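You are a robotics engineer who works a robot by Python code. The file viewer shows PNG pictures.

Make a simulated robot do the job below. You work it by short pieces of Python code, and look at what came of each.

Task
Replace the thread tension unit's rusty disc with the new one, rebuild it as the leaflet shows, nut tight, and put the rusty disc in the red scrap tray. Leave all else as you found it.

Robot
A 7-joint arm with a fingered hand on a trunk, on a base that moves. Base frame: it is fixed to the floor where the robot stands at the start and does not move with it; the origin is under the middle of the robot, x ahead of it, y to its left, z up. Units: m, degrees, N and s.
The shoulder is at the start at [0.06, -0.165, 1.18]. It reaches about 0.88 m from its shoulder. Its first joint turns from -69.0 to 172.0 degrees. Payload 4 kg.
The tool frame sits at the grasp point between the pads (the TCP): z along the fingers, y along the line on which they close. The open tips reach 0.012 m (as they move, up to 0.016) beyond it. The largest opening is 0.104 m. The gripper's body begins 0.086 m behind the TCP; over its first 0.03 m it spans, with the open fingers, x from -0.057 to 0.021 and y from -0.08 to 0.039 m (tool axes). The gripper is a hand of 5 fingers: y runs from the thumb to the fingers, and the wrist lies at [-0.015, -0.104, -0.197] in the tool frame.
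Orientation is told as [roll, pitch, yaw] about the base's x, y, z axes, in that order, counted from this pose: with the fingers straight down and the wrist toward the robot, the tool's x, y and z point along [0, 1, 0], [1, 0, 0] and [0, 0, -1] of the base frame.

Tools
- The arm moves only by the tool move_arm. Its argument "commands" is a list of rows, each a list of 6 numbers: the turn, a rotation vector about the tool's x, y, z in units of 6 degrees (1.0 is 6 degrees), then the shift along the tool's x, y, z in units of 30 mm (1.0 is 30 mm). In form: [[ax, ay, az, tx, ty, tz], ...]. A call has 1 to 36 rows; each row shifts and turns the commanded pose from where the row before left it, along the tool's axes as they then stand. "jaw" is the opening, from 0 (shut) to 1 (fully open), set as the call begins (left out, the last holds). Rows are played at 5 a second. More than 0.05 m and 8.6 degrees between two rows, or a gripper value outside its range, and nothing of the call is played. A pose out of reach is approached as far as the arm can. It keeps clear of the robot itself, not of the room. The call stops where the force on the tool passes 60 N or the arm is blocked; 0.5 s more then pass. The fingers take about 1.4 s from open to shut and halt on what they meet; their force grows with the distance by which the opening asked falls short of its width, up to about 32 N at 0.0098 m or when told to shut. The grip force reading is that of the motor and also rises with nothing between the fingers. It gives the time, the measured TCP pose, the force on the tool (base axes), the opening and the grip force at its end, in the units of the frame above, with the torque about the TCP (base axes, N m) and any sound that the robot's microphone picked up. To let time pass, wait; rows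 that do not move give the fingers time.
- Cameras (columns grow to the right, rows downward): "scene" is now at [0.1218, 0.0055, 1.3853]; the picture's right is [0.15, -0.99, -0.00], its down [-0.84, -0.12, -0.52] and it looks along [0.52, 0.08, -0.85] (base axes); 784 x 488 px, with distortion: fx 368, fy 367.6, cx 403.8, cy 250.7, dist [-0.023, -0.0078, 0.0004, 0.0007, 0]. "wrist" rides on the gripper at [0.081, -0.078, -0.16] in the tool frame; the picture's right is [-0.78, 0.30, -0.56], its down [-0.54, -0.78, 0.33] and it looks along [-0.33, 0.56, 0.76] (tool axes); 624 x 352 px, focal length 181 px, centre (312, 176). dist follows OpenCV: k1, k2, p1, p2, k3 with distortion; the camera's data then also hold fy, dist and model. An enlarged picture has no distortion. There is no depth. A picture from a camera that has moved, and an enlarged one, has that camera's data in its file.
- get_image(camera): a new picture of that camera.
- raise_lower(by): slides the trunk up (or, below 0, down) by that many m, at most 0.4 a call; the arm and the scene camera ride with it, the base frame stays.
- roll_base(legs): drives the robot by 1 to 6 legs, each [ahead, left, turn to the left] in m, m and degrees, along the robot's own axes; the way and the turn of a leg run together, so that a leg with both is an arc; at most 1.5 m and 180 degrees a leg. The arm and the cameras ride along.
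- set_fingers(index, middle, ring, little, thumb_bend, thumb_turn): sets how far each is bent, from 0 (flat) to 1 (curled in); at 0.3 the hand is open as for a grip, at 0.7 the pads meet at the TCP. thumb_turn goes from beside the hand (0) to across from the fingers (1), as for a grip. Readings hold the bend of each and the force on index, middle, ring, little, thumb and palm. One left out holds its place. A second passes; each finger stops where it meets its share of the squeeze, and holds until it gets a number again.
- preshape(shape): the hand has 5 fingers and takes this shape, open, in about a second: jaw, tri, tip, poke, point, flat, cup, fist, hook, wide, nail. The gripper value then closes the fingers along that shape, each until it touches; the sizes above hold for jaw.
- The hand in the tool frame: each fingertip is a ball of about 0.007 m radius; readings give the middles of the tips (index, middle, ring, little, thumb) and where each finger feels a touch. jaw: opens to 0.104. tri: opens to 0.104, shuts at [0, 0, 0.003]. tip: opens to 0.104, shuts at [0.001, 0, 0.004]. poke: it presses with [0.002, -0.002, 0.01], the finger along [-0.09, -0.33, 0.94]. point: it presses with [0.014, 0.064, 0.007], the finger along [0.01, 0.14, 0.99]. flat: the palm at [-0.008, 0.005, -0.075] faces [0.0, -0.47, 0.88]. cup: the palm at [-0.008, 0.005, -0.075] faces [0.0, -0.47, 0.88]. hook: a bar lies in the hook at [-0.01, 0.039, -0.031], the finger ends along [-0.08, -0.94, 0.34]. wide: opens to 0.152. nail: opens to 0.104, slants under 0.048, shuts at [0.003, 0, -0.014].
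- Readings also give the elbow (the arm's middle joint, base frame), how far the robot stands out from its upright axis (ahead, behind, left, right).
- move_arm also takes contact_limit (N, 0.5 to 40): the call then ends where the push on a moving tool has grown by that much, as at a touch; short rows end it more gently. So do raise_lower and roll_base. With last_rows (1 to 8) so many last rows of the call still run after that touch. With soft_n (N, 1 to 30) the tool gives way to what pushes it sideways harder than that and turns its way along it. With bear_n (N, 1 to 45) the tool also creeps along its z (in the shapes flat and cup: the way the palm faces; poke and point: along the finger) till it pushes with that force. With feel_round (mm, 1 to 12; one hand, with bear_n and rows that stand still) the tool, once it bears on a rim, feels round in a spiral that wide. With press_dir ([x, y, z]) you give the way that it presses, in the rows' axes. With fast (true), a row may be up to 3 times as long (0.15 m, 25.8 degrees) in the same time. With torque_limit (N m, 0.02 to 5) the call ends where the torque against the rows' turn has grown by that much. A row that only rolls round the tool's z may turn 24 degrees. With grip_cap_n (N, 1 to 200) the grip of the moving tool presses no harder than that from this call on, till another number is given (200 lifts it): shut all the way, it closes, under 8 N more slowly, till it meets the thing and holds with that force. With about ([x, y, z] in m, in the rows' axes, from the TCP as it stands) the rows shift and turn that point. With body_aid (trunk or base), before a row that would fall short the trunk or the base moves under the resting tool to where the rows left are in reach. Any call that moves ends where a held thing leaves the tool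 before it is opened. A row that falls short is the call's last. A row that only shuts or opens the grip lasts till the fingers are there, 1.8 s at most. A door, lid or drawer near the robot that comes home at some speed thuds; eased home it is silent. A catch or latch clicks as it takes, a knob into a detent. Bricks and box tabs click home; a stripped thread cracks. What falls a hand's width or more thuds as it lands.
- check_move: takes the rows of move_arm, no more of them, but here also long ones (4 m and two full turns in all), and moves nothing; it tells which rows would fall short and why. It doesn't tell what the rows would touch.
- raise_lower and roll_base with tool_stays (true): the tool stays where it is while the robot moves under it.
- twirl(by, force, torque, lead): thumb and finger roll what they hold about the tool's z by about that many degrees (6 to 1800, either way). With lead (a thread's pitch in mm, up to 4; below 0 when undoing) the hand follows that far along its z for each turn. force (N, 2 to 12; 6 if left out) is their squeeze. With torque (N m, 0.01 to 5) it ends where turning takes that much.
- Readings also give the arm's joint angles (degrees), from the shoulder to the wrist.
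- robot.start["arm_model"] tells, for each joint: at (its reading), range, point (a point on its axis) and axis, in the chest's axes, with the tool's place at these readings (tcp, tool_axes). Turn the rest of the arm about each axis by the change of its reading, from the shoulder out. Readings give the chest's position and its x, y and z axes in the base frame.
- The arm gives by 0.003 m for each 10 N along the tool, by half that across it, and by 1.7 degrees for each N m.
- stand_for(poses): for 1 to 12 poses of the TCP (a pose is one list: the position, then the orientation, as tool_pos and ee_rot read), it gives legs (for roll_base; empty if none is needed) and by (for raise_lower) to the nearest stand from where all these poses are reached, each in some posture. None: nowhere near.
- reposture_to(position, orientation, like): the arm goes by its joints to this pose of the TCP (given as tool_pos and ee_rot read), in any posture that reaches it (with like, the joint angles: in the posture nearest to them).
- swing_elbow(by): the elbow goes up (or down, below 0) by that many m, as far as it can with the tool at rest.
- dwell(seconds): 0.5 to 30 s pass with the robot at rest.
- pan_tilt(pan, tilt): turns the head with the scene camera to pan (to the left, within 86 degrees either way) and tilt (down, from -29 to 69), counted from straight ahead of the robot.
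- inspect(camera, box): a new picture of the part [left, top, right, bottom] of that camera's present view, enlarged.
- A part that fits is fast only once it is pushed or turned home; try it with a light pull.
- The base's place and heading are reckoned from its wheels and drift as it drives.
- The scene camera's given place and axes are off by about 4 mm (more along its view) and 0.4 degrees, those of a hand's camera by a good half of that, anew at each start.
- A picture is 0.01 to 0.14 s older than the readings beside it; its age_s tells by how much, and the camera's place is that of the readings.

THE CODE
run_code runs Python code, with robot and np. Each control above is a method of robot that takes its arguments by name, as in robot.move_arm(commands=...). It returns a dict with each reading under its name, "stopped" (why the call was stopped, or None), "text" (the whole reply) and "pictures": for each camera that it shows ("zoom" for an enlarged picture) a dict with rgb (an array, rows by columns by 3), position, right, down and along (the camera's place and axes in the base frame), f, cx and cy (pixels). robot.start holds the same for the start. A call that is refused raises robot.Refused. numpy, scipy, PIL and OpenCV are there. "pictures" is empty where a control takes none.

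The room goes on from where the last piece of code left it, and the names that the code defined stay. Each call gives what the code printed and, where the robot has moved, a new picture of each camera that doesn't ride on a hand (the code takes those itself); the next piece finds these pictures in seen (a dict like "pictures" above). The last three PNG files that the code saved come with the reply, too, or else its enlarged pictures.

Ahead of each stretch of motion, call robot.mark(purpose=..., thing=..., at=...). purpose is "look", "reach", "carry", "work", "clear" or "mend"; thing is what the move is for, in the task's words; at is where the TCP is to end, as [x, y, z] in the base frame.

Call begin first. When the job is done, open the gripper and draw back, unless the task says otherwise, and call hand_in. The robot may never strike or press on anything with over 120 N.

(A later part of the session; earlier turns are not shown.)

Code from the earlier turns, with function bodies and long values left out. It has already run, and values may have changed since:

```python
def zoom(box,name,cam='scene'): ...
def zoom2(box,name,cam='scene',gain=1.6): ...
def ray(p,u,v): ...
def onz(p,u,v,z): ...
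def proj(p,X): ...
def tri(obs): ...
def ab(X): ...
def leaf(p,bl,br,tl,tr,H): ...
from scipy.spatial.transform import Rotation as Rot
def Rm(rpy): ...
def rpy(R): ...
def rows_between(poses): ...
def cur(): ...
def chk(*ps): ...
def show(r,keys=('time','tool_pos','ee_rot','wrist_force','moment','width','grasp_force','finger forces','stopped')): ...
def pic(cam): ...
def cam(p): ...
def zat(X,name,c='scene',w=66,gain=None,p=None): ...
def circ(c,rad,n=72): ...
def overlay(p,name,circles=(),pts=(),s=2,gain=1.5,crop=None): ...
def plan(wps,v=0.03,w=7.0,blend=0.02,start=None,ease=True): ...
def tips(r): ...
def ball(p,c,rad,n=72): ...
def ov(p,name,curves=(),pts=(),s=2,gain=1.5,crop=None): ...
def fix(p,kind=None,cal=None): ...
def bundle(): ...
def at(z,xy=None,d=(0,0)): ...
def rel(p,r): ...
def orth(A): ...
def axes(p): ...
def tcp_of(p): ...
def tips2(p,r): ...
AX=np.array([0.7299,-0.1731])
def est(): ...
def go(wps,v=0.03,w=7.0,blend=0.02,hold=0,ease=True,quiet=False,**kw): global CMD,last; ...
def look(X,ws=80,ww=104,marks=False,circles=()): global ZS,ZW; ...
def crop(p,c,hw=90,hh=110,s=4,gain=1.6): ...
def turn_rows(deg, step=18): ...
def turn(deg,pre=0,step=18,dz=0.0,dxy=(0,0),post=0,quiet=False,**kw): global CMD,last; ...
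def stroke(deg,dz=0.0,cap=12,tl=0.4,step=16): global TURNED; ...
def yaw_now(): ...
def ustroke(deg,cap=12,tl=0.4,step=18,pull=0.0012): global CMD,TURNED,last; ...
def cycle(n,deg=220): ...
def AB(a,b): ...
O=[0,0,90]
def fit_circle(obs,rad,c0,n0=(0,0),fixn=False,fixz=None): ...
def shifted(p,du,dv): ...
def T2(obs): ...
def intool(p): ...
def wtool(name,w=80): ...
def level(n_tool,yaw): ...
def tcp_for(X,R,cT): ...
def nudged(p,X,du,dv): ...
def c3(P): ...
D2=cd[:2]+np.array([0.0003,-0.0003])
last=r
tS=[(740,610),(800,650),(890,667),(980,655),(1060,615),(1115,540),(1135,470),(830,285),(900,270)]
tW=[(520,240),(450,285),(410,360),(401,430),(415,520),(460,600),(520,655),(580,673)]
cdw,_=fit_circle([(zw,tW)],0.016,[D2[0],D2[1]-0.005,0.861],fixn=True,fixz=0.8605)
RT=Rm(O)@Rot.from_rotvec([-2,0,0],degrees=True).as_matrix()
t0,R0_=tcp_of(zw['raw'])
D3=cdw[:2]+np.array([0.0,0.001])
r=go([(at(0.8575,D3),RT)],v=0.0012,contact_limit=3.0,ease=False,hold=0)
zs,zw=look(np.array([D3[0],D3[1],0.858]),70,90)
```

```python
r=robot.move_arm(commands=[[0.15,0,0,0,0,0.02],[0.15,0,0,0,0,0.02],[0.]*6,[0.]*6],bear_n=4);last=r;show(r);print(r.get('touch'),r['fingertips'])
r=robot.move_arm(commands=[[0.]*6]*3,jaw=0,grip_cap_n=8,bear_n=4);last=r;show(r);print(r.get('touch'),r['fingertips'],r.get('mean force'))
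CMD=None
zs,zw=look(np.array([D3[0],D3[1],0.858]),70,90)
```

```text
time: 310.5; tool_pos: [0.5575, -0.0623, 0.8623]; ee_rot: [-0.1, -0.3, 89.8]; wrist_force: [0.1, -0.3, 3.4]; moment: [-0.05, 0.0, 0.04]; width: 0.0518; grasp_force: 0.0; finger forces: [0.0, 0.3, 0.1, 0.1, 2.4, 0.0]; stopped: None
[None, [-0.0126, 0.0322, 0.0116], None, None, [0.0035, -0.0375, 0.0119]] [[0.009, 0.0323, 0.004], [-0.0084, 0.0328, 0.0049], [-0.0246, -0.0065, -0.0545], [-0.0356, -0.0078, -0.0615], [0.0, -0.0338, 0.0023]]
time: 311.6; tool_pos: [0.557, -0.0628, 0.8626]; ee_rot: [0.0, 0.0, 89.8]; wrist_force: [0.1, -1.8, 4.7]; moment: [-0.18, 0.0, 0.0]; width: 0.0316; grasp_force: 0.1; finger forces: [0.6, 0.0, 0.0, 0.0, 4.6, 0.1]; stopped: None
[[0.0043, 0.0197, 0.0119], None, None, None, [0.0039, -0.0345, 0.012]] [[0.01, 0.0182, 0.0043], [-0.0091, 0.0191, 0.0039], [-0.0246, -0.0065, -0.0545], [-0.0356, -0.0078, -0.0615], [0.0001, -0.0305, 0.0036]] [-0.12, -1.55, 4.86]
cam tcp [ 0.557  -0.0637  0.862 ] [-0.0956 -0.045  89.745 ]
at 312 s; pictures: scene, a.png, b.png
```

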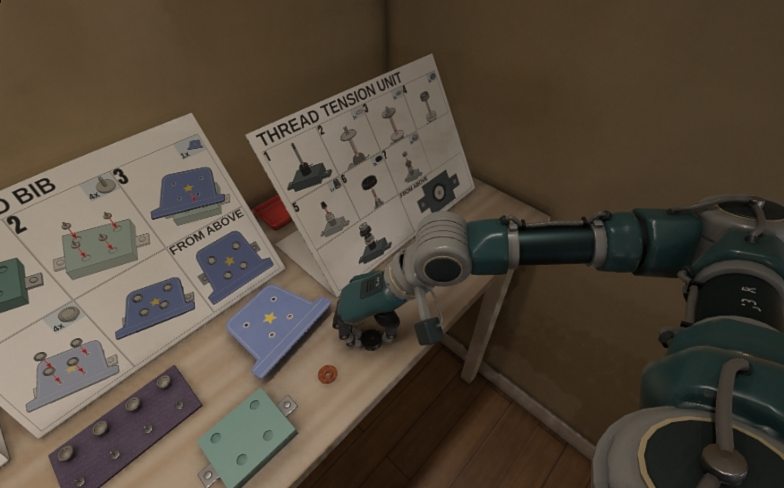

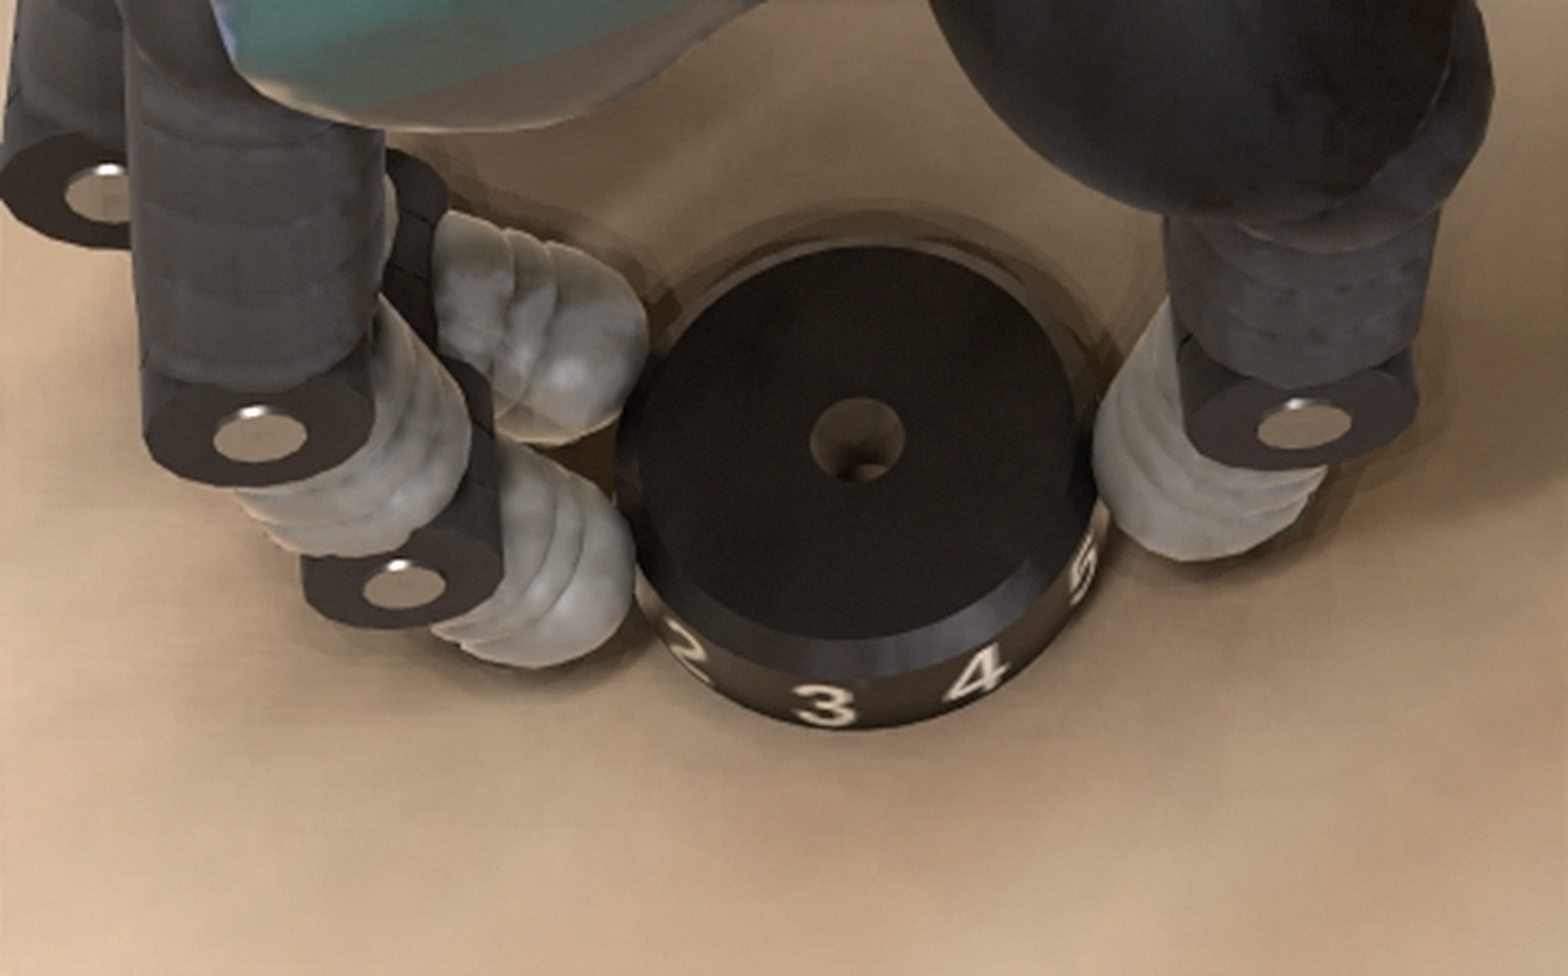

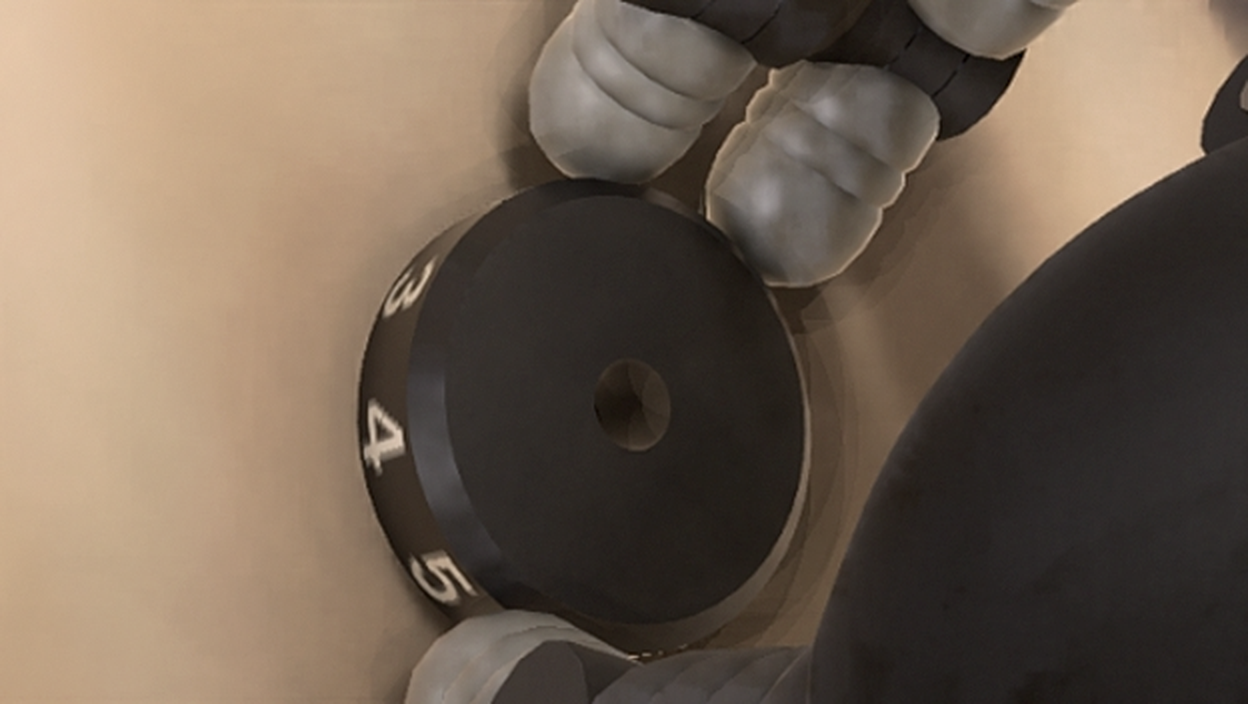

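```python
r=robot.move_arm(commands=[[0.]*6]*4,jaw=0,grip_cap_n=8);last=r;show(r);print(r.get('touch'),r['fingertips'],r.get('mean force'))
zs,zw=look(np.array([D3[0],D3[1],0.858]),70,90)
```

```text
time: 313.0; tool_pos: [0.5573, -0.062, 0.8628]; ee_rot: [0.1, -0.4, 89.9]; wrist_force: [0.2, -0.7, 5.1]; moment: [-0.06, 0.02, 0.0]; width: 0.0235; grasp_force: 8.0; finger forces: [7.1, 4.6, 0.0, 0.0, 11.1, 0.0]; stopped: None
[[0.0075, 0.0125, 0.0069], [-0.0059, 0.0109, 0.0037], None, None, [0.0009, -0.0246, 0.0043]] [[0.0094, 0.0151, 0.0048], [-0.0084, 0.016, 0.0036], [-0.0248, -0.0067, -0.0627], [-0.036, -0.0075, -0.0689], [-0.0002, -0.028, 0.0027]] [0.24, -0.84, 5.06]
cam tcp [ 0.5567 -0.0626  0.8617] [-0.16   -0.3957 89.7312]
at 313 s; pictures: scene, a.png, b.png
```

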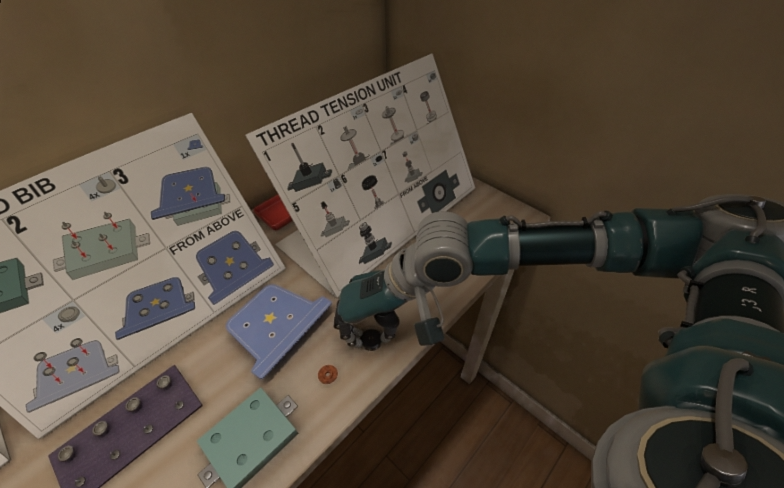

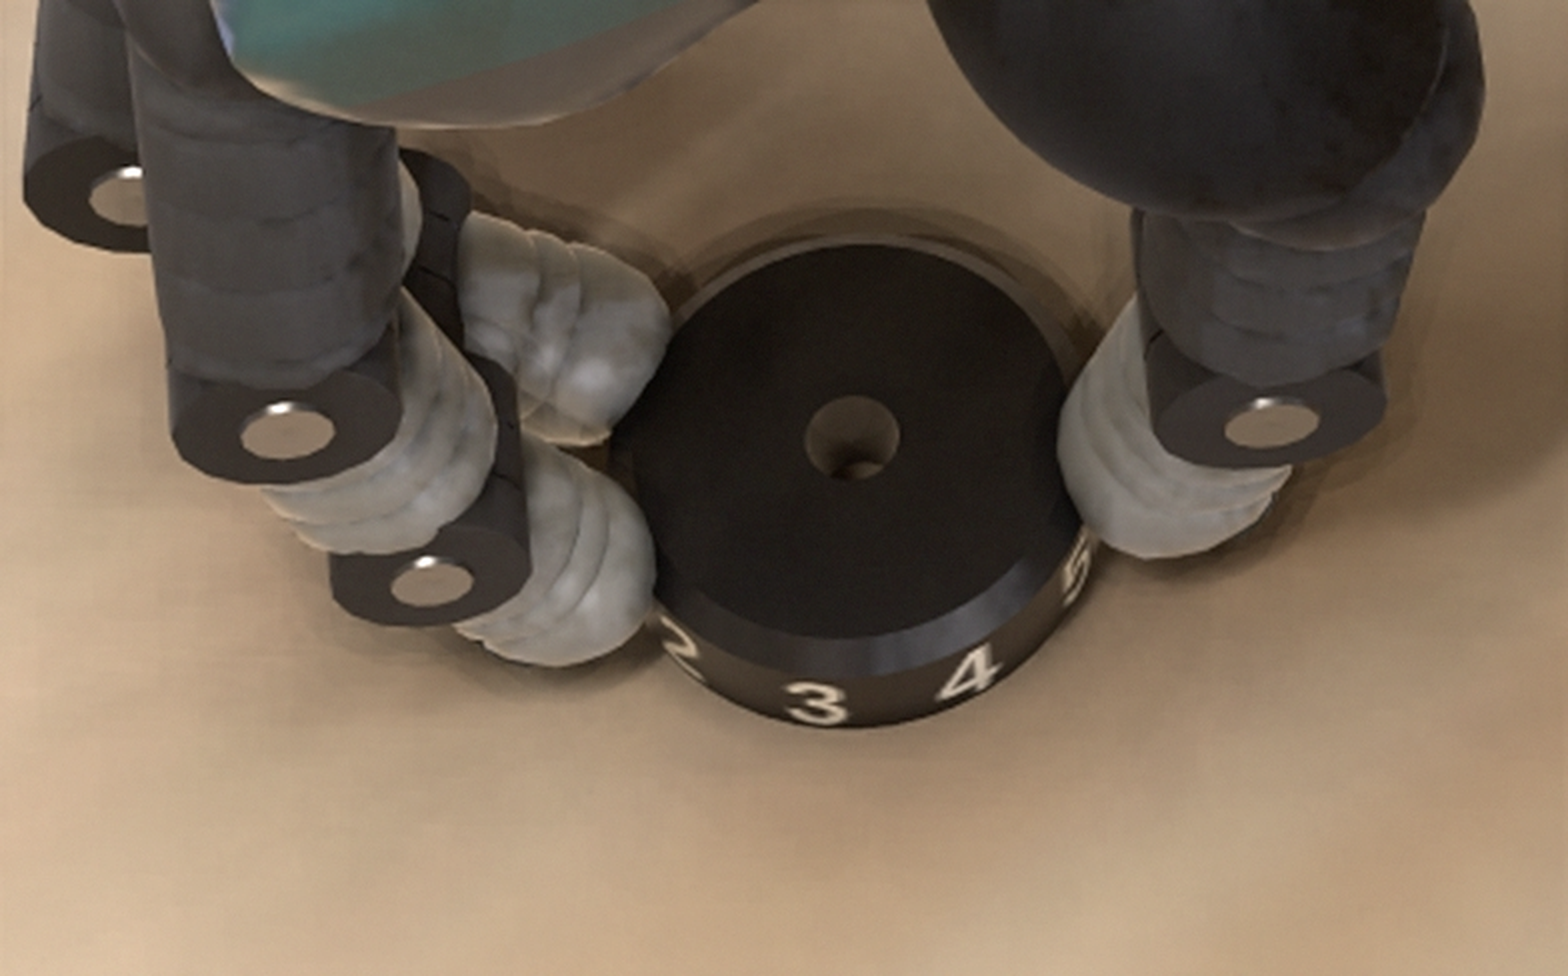

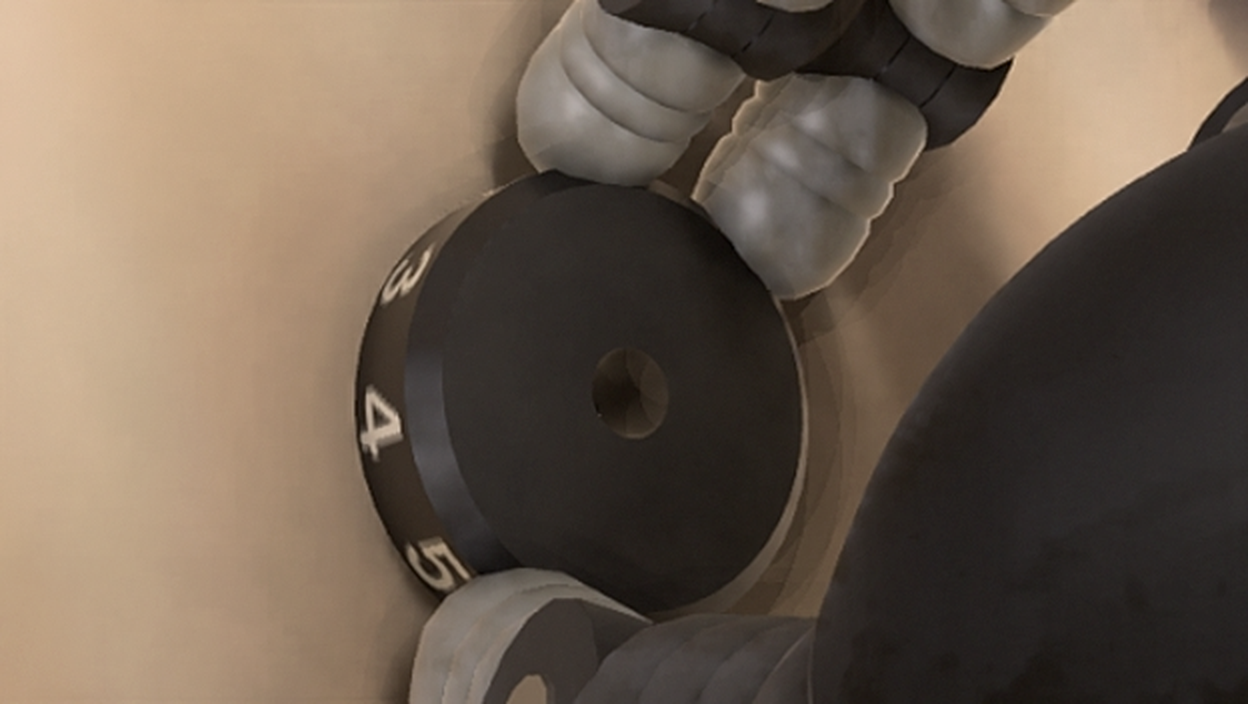

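```python
t0,R0_=tcp_of(zw['raw'])
CMD=(np.array([0.557,-0.0628,0.8605]),Rm([0,0,89.8]))
D4=np.array([0.557,-0.0628])
robot.mark(purpose='carry',thing='dial',at=[float(AX[0]),float(AX[1]),0.928])
r=go([(at(0.873,D4),O)],v=0.004,quiet=True);show(r);print(r.get('touch'),r['fingertips'])
zs,zw=look(np.array([D3[0],D3[1],0.868]),70,90)
```

```text
time: 314.5; tool_pos: [0.5561, -0.0631, 0.8726]; ee_rot: [0.0, -0.4, 89.9]; wrist_force: [-0.2, 0.8, 0.9]; moment: [0.0, -0.01, 0.02]; width: 0.0235; grasp_force: 8.3; finger forces: [4.6, 4.5, 0.0, 0.1, 8.8, 0.0]; stopped: None
[[0.0074, 0.0108, 0.0053], [-0.0062, 0.0112, 0.0053], None, None, [-0.001, -0.023, 0.0049]] [[0.0094, 0.0151, 0.0048], [-0.0084, 0.016, 0.0036], [-0.0249, -0.0047, -0.0649], [-0.0374, -0.0067, -0.0701], [-0.0002, -0.028, 0.0027]]
cam tcp [ 0.5562 -0.064   0.8723] [-0.0474 -0.3741 89.8712]
at 314 s; pictures: scene, a.png, b.png
```

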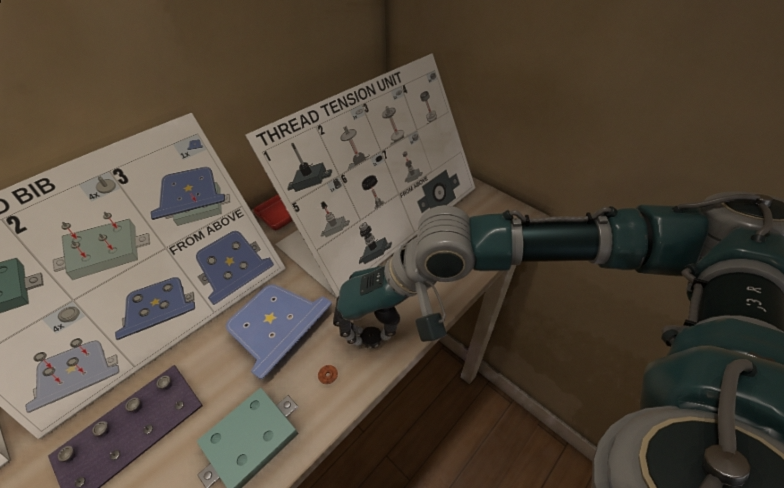

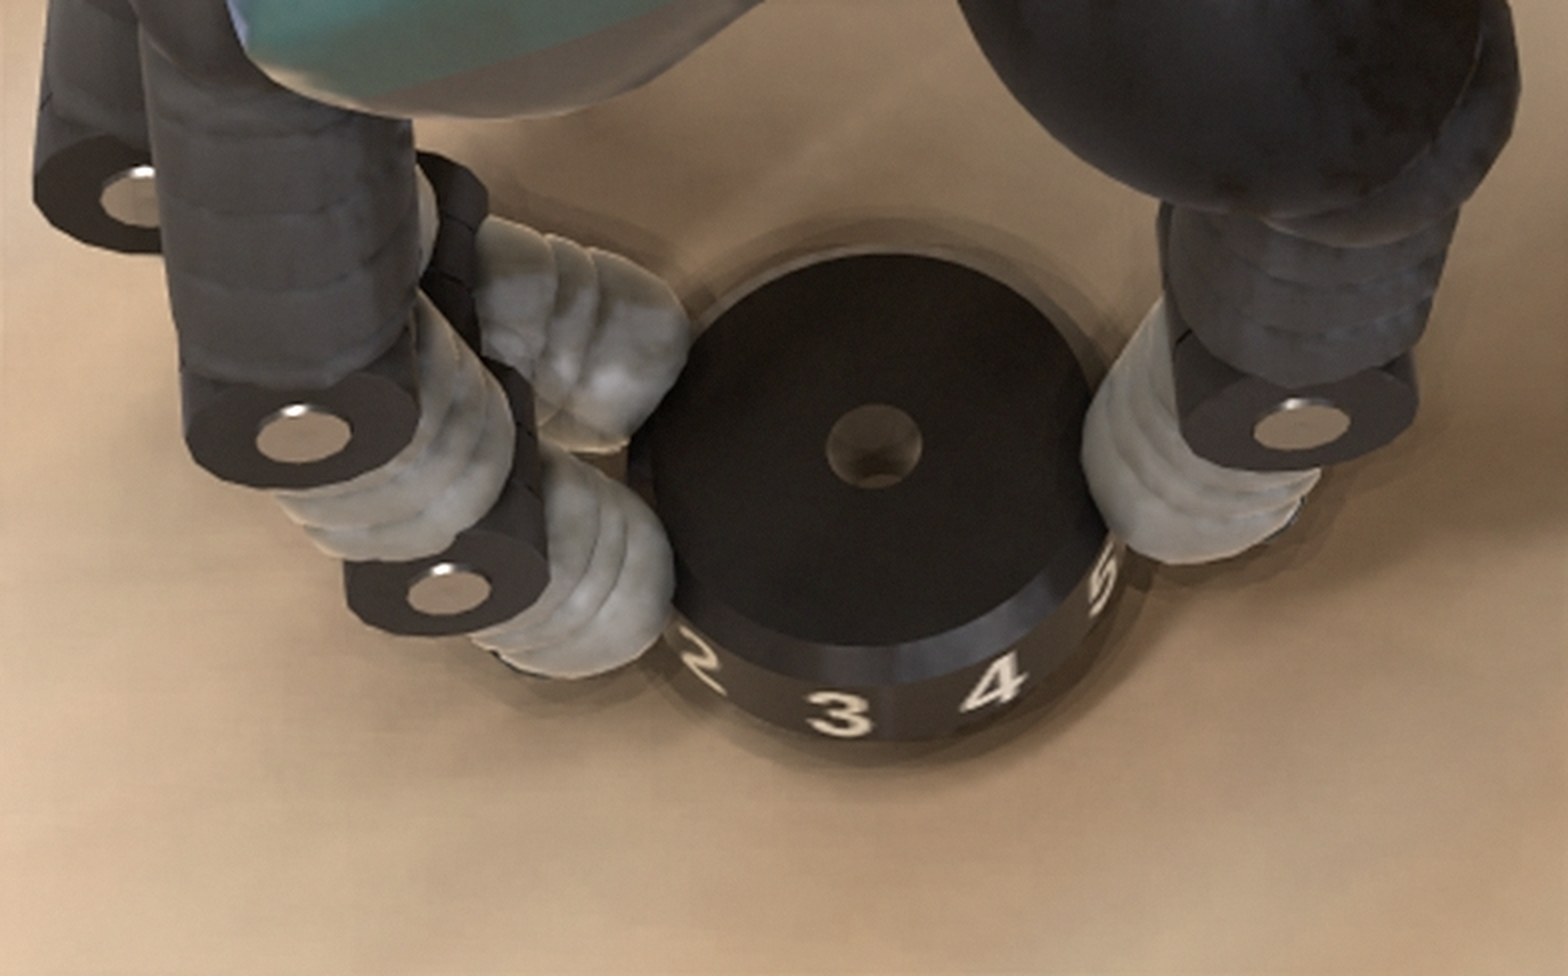

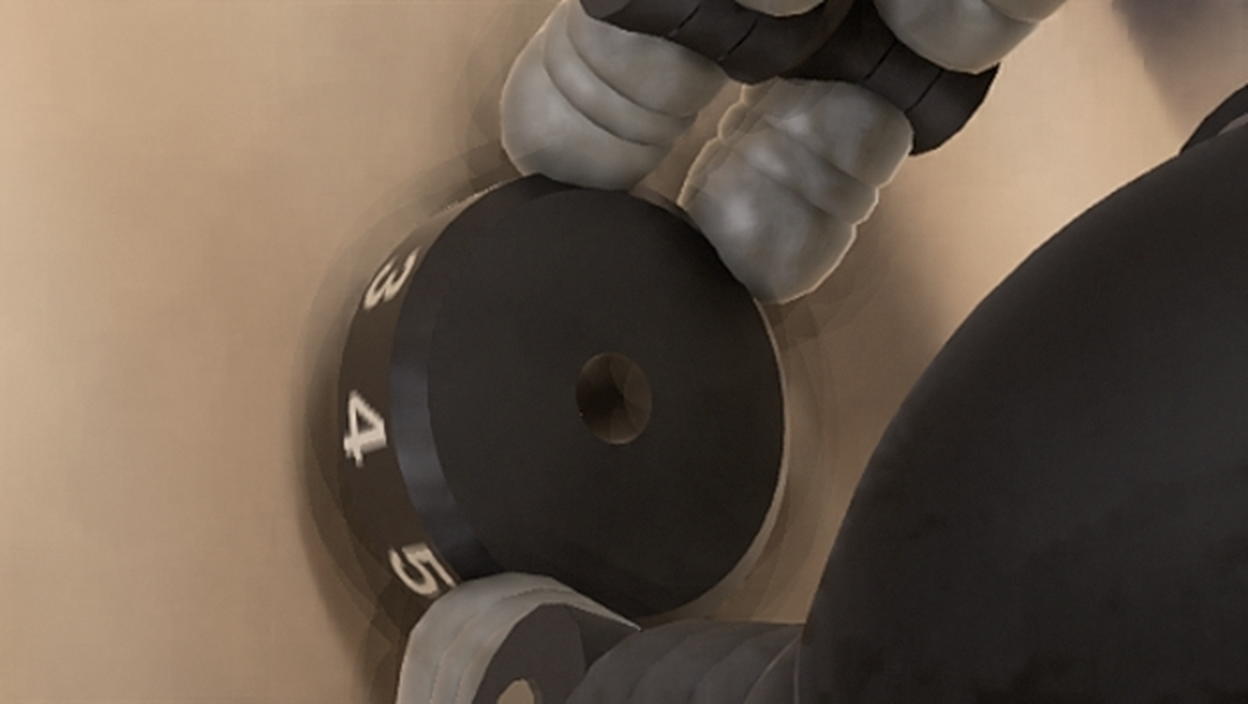

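```python
def in_tool(p,u,v,zt):
    t,R=tcp_of(p['raw']);o,d=ray(p,u/2-0.5,v/2-0.5)
    o=R.T@(o-t);d=R.T@d;return o+d*(zt-o[2])/d[2]
h0=in_tool(zw,613,398,0.002);print(h0)
T=[t for t in last['touch'] if t];cc,rr=c3(T);print(cc,rr)
off=-(Rm(O)@np.r_[cc,0])[:2];print('off',off)
r=go([(at(0.915,D4,(0.05,-0.032)),O),(at(0.970,AX,(-0.05,0.035)),O),(at(0.9615,AX,off),O)],v=0.022,blend=0.035,hold=1)
print(last.get('touch'),last['fingertips'])
zs,zw=look(np.array([AX[0],AX[1],0.945]),70,90)
```

```text
[-0.0004 -0.0056  0.002 ]
[ 0.0001 -0.0053] 0.017700991051072965
off [0.0001 0.0053]
time: 317.4; tool_pos: [0.7296, -0.1677, 0.9618]; ee_rot: [-0.3, -0.1, 90.1]; wrist_force: [0.2, -0.4, -0.6]; moment: [0.02, -0.01, 0.0]; width: 0.0231; grasp_force: 8.3; finger forces: [4.7, 4.5, 0.0, 0.1, 8.6, 0.0]; stopped: None
   cam tcp [ 0.7297 -0.1679  0.9615]
[[0.007, 0.0111, 0.0049], [-0.0059, 0.011, 0.005], None, None, [0.0, -0.0233, 0.0047]] [[0.0094, 0.0151, 0.0048], [-0.0084, 0.016, 0.0036], [-0.0249, -0.0047, -0.0649], [-0.0374, -0.0067, -0.0701], [-0.0002, -0.028, 0.0027]]
cam tcp [ 0.7297 -0.1679  0.9615] [-0.3729 -0.007  89.9099]
at 317 s; pictures: scene, a.png, b.png
```

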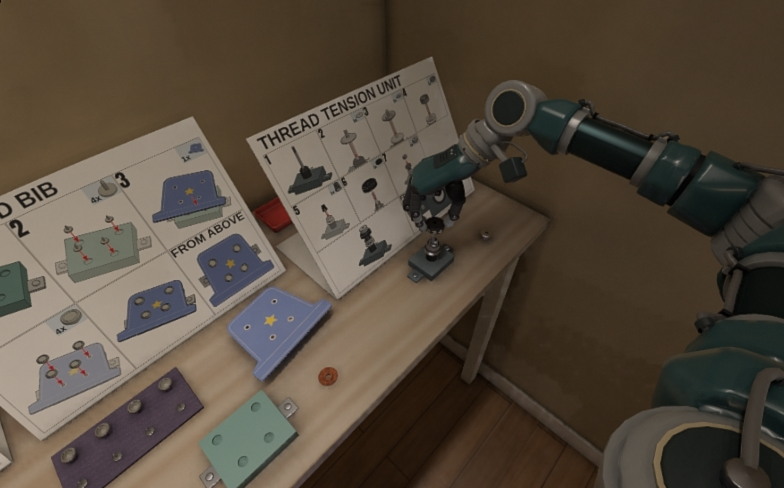

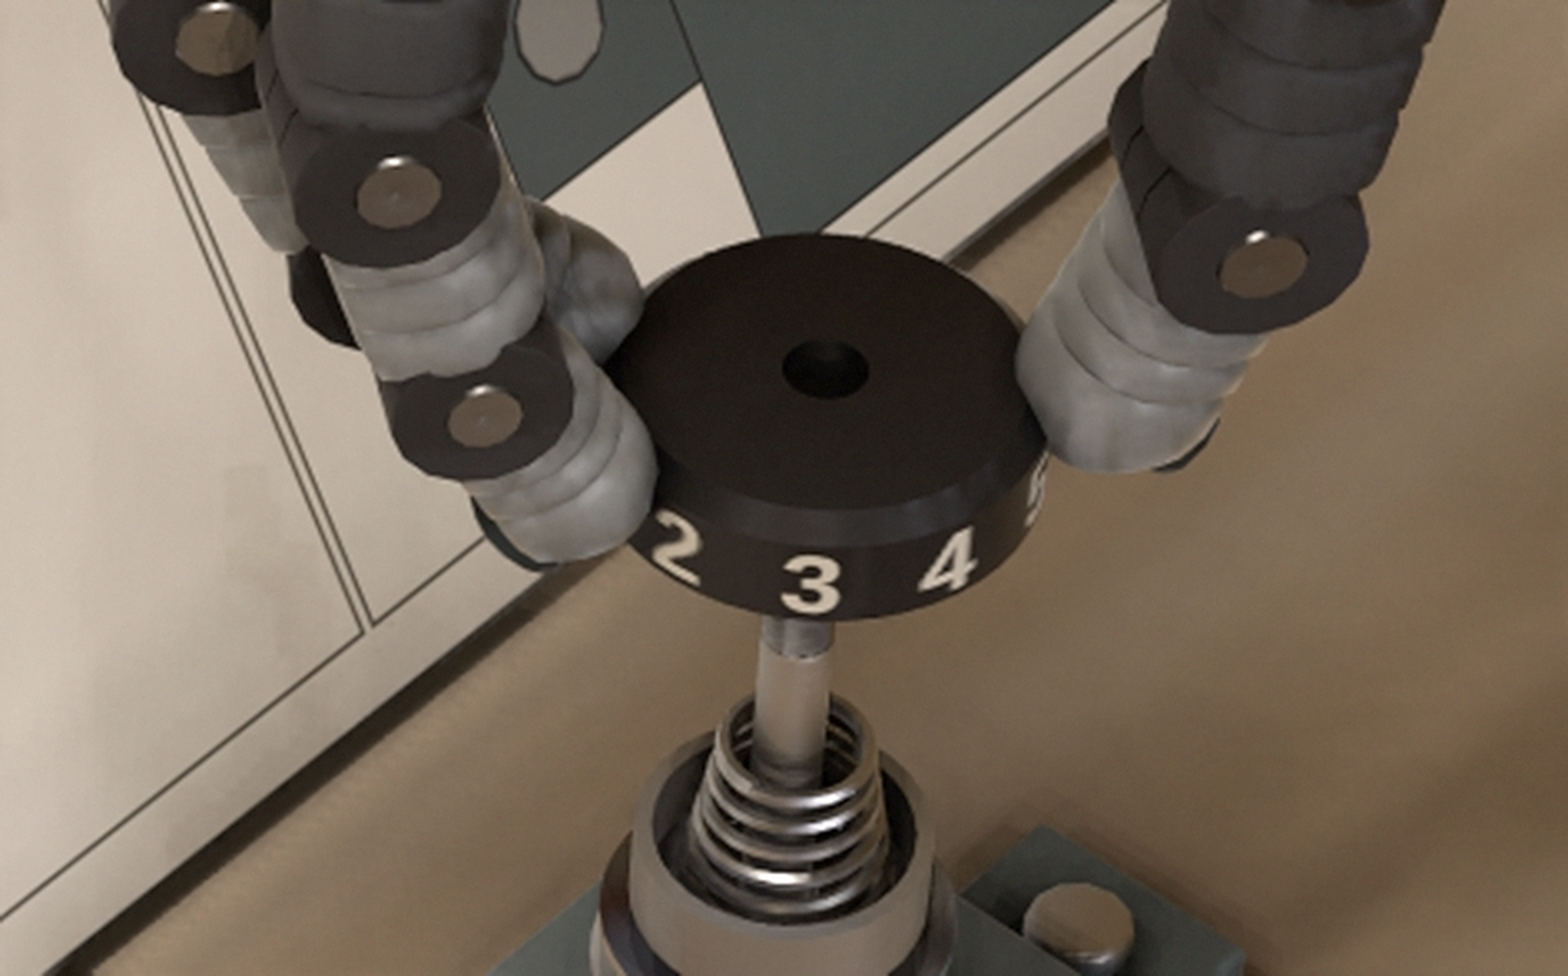

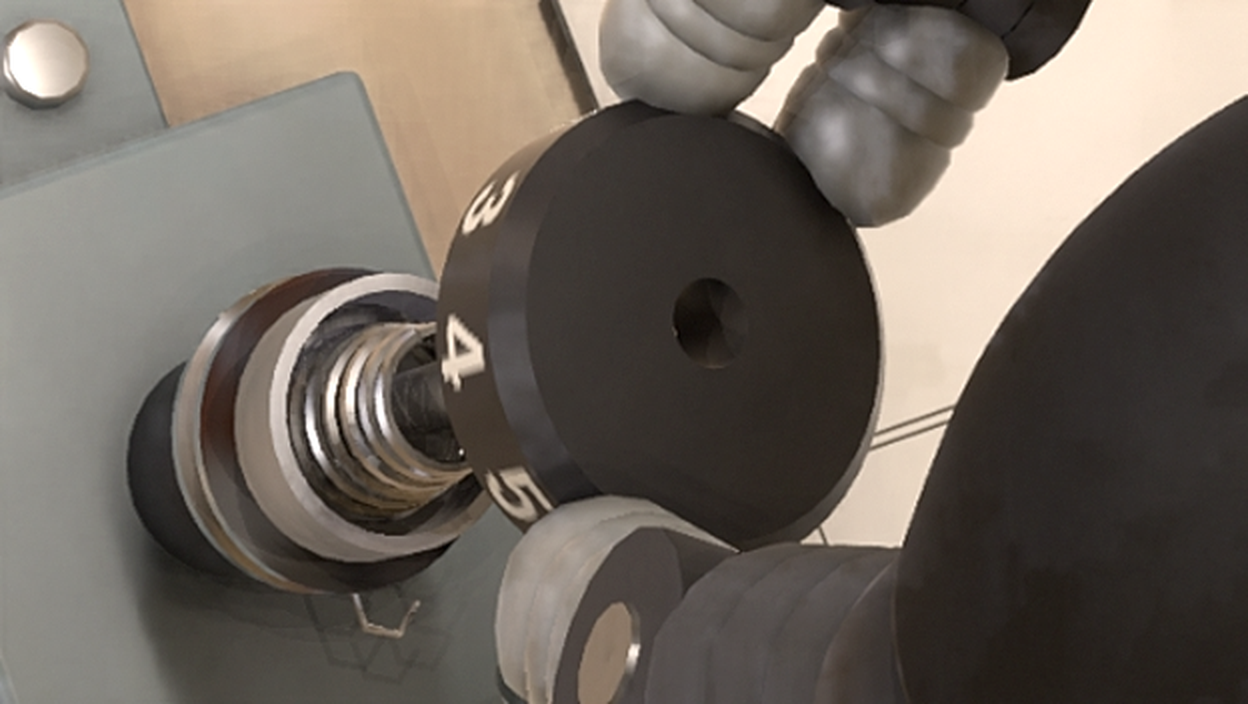

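```python
print(in_tool(zw,711,323,0.002))
hS=[(826,340),(869,369),(826,399),(782,369)];hW=[(709,278),(748,322),(714,368),(672,322)]
ch,_=fit_circle([(zs,hS),(zw,hW)],0.0034,[AX[0],AX[1],0.96],fixn=True)
tS=[(820,233),(730,243),(660,285),(920,248),(990,300),(700,483),(760,505),(830,510),(910,500),(985,460)]
tW=[(660,113),(590,140),(545,210),(528,290),(535,380),(570,465),(760,535),(830,495),(870,420),(879,340),(860,250)]
ct,nt=fit_circle([(zs,tS),(zw,tW)],0.0158,[AX[0],AX[1],0.96])
bS=[(632,548),(680,585),(750,612),(830,621),(900,611),(970,582),(1020,545),(1042,510)];bW=[(540,140),(490,175),(455,235),(439,300),(440,370),(458,440),(490,500)]
cb,_=fit_circle([(zs,bS),(zw,bW)],0.018,[AX[0],AX[1],0.95],fixn=True)
rS=[(632,830),(640,790),(665,755),(705,735),(885,748),(915,780),(933,830)]
rW=[(438,281),(390,273),(340,285),(295,320),(273,380),(272,440),(292,500),(335,548),(385,562),(440,548),(485,510)]
cr,_=fit_circle([(zs,rS),(zw,rW)],0.0125,[AX[0],AX[1],0.907],fixn=True)
thS=[(758,640),(772,653),(795,659),(820,654),(832,645)]
cs_,_=fit_circle([(zs,thS)],0.0031,[AX[0],AX[1],0.9298],fixn=True,fixz=0.9298)
ov(zs,'a.png',[circ(ct,0.0158),circ(cb,0.018),circ(cr,0.0125),circ(cs_,0.0031)],[])
ov(zw,'b.png',[circ(ct,0.0158),circ(cb,0.018),circ(cr,0.0125),circ(cs_,0.0031)],[],gain=1.1)
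```

```text
[-0.0005 -0.0056  0.002 ]
centre [ 0.7302 -0.1734  0.9589] normal [ 0. -0.  1.] tilt 0.0 az -77.0 rms 1.14
centre [ 0.7303 -0.1733  0.9587] normal [-0.0051  0.0085  1.    ] tilt 0.6 az 121.0 rms 1.86
centre [ 0.7303 -0.1735  0.9491] normal [0. 0. 1.] tilt 0.0 az 86.8 rms 0.82
centre [ 0.7292 -0.1735  0.9075] normal [ 0. -0.  1.] tilt 0.0 az -33.4 rms 1.46
centre [ 0.7299 -0.1731  0.9298] normal [0. 0. 1.] tilt 0.0 az 9.6 rms 0.27
at 317 s; pictures: a.png, b.png
```

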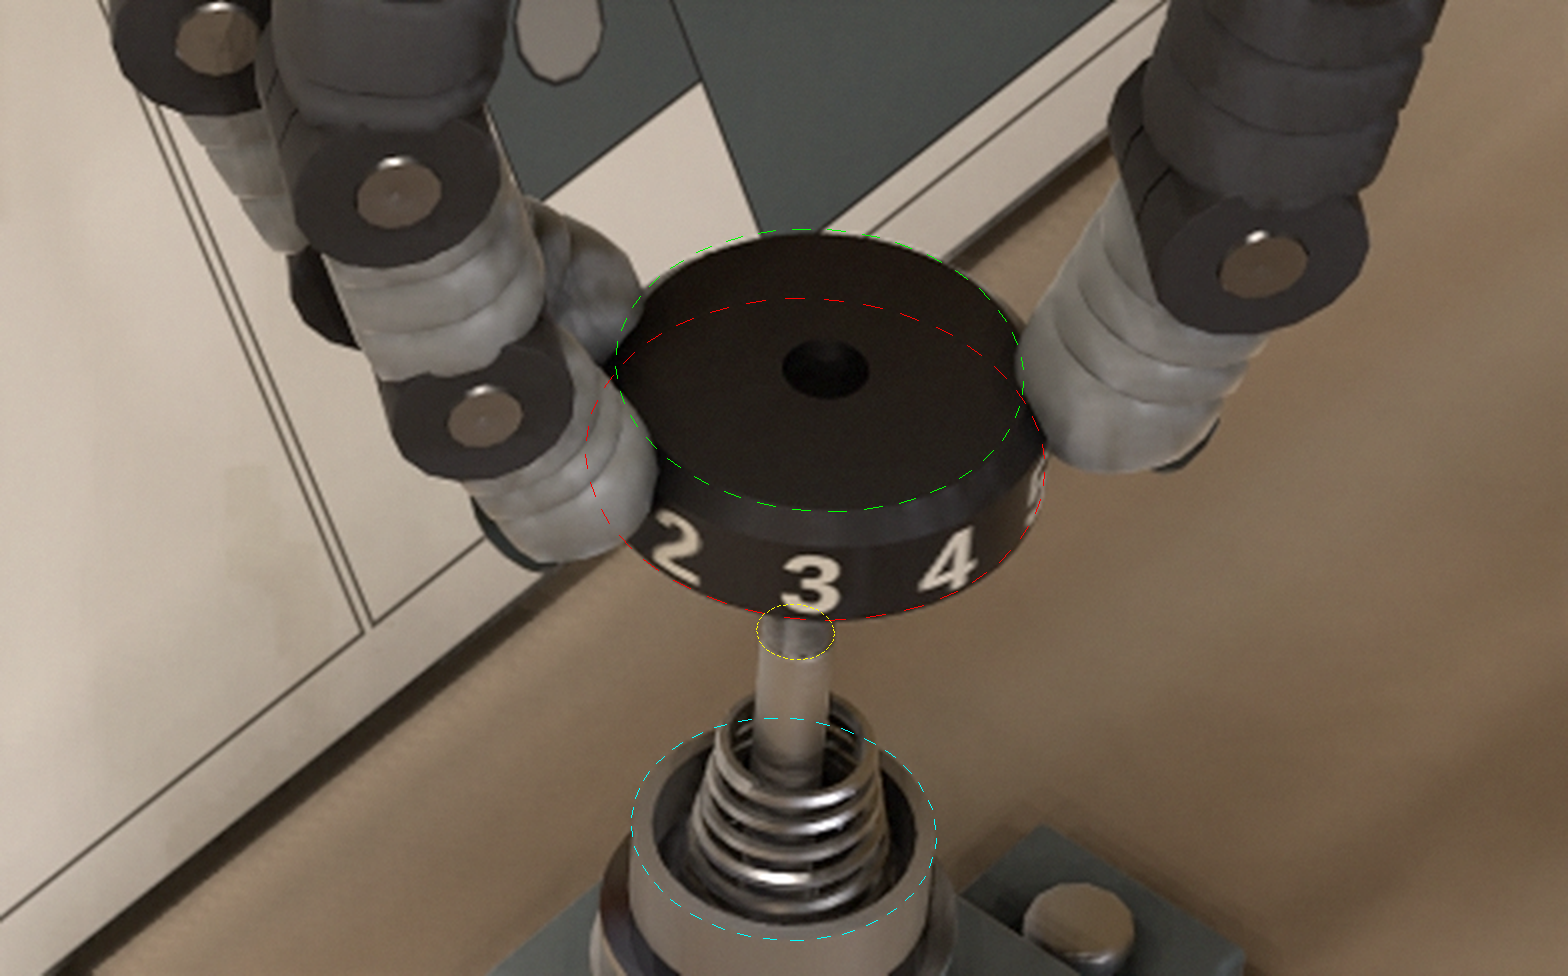

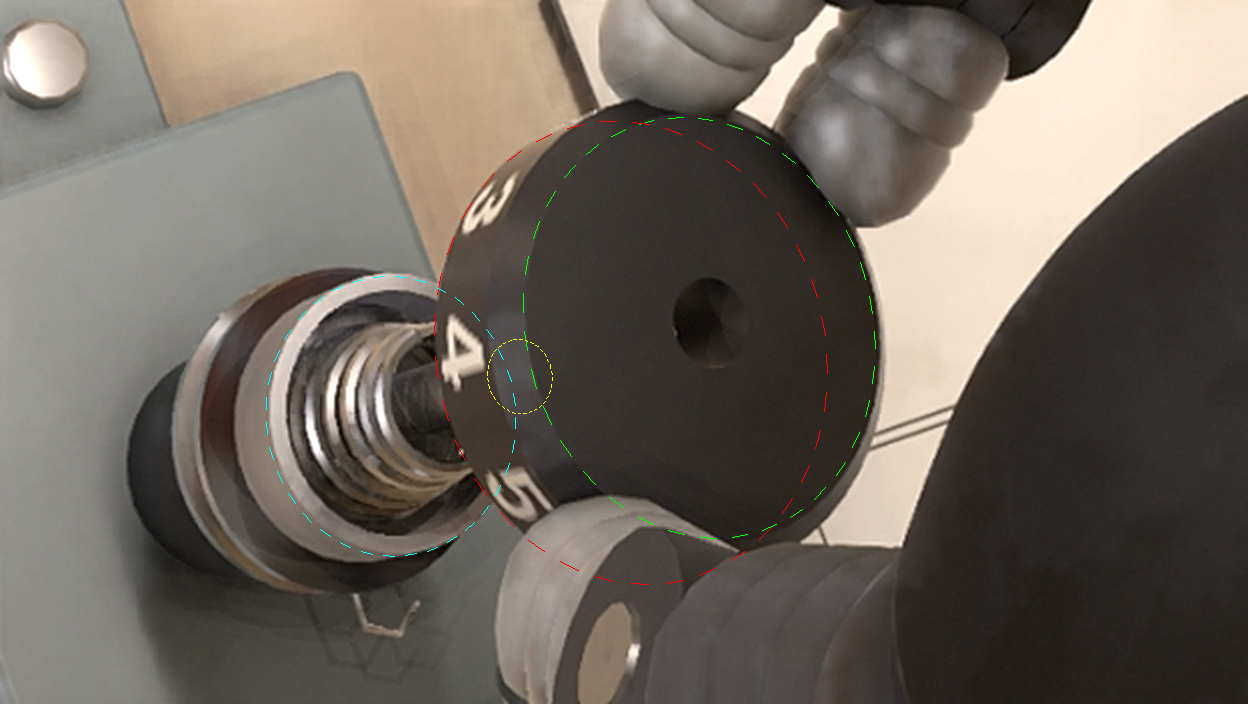

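```python
dD=off+np.array([0.0,0.0002])
r=go([(at(0.957,AX,dD),O),(at(0.9425,AX,dD),O)],v=0.0025,contact_limit=4.0,hold=1)
print(last.get('touch'),last['fingertips'])
zs,zw=look(np.array([AX[0],AX[1],0.935]),70,90)
```

```text
time: 319.8; tool_pos: [0.7303, -0.1685, 0.9418]; ee_rot: [-0.3, 0.0, 90.1]; wrist_force: [-0.8, 0.0, -0.2]; moment: [-0.02, 0.03, 0.01]; width: 0.0229; grasp_force: 8.0; finger forces: [5.7, 4.6, 0.1, 0.0, 8.3, 0.0]; stopped: None
   cam tcp [ 0.731  -0.1673  0.9421]
[[0.0059, 0.0112, 0.004], [-0.0071, 0.0114, 0.0037], None, None, [-0.0006, -0.0231, 0.0055]] [[0.0091, 0.0149, 0.0041], [-0.009, 0.0149, 0.0037], [-0.0256, -0.005, -0.0663], [-0.0367, -0.0056, -0.0708], [-0.0001, -0.0282, 0.0044]]
cam tcp [ 0.731  -0.1673  0.9421] [-0.3527  0.0703 89.9501]
at 320 s; pictures: scene, a.png, b.png
```

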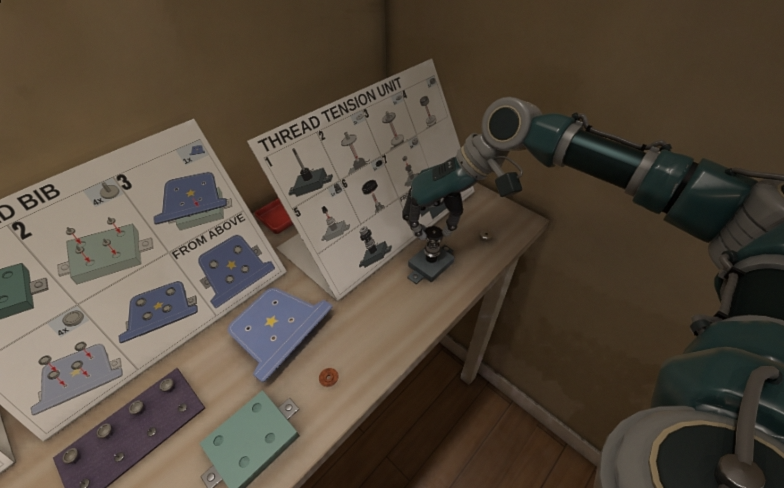

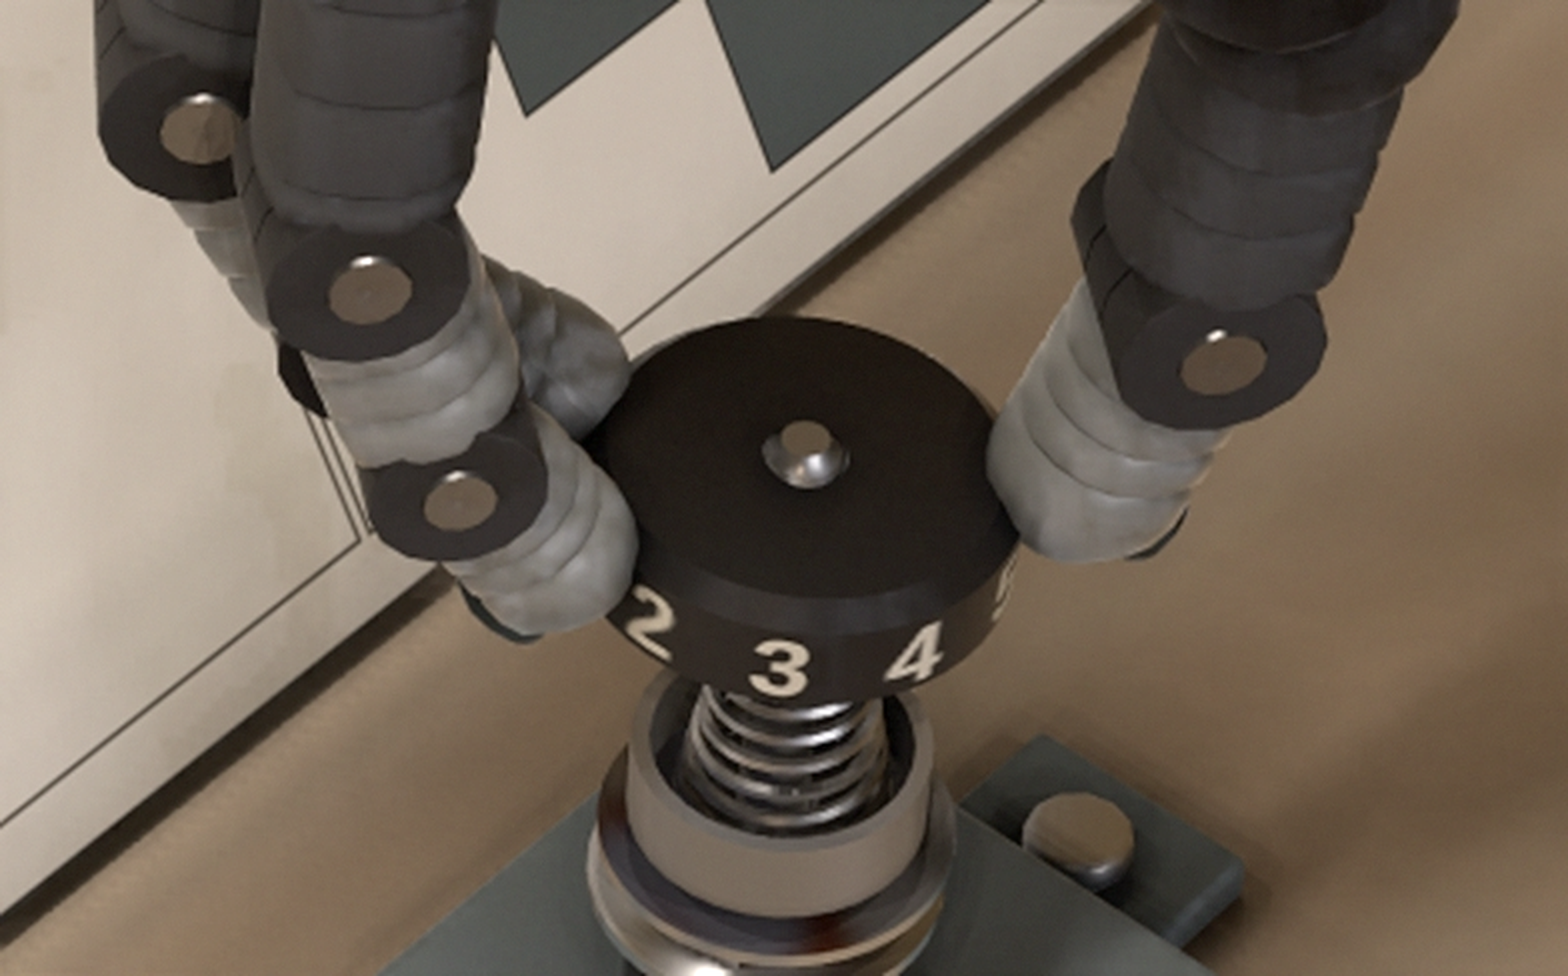

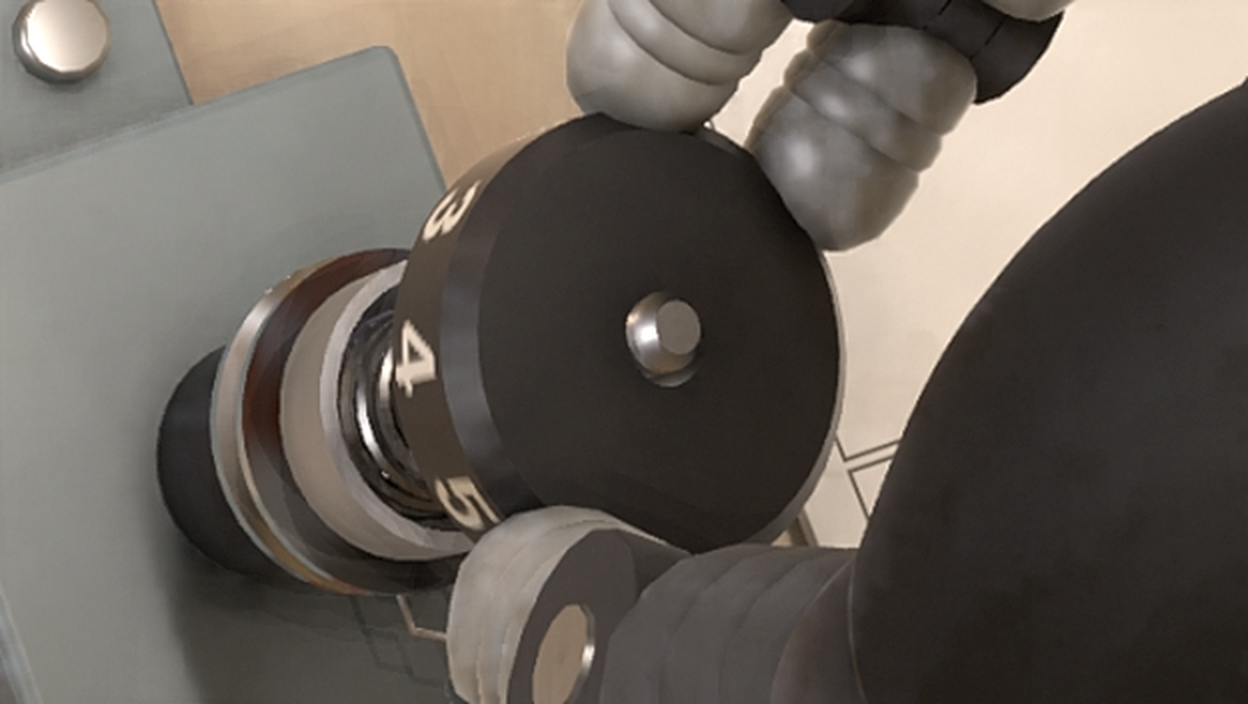

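```python
r=go([(at(0.9285,AX,dD),O)],v=0.003,contact_limit=4.0,hold=0)
robot.mark(purpose='clear',thing='dial',at=[float(AX[0]),float(AX[1]),0.965])
r=robot.move_arm(commands=[[0.]*6]*2,jaw=0.056/0.104);last=r;show(r)
zs,zw=look(np.array([AX[0],AX[1],0.92]),70,90)
```

```text
time: 321.5; tool_pos: [0.7287, -0.1667, 0.9305]; ee_rot: [-0.3, 0.0, 89.9]; wrist_force: [-2.0, 0.5, 4.0]; moment: [-0.02, -0.01, -0.03]; width: 0.0221; grasp_force: 8.2; finger forces: [5.7, 5.3, 0.0, 0.0, 10.3, 0.0]; stopped: None
   cam tcp [ 0.7297 -0.1669  0.9298]
time: 324.2; tool_pos: [0.7298, -0.1667, 0.9316]; ee_rot: [-0.3, 0.0, 89.9]; wrist_force: [-0.5, 0.4, -0.1]; moment: [0.01, 0.02, 0.03]; width: 0.0561; grasp_force: 0.0; finger forces: [0.0, 0.0, 0.0, 0.0, 0.0, 0.0]; stopped: None
cam tcp [ 0.729  -0.1683  0.931 ] [-0.3367  0.0516 90.0062]
at 324 s; pictures: scene, a.png, b.png
```

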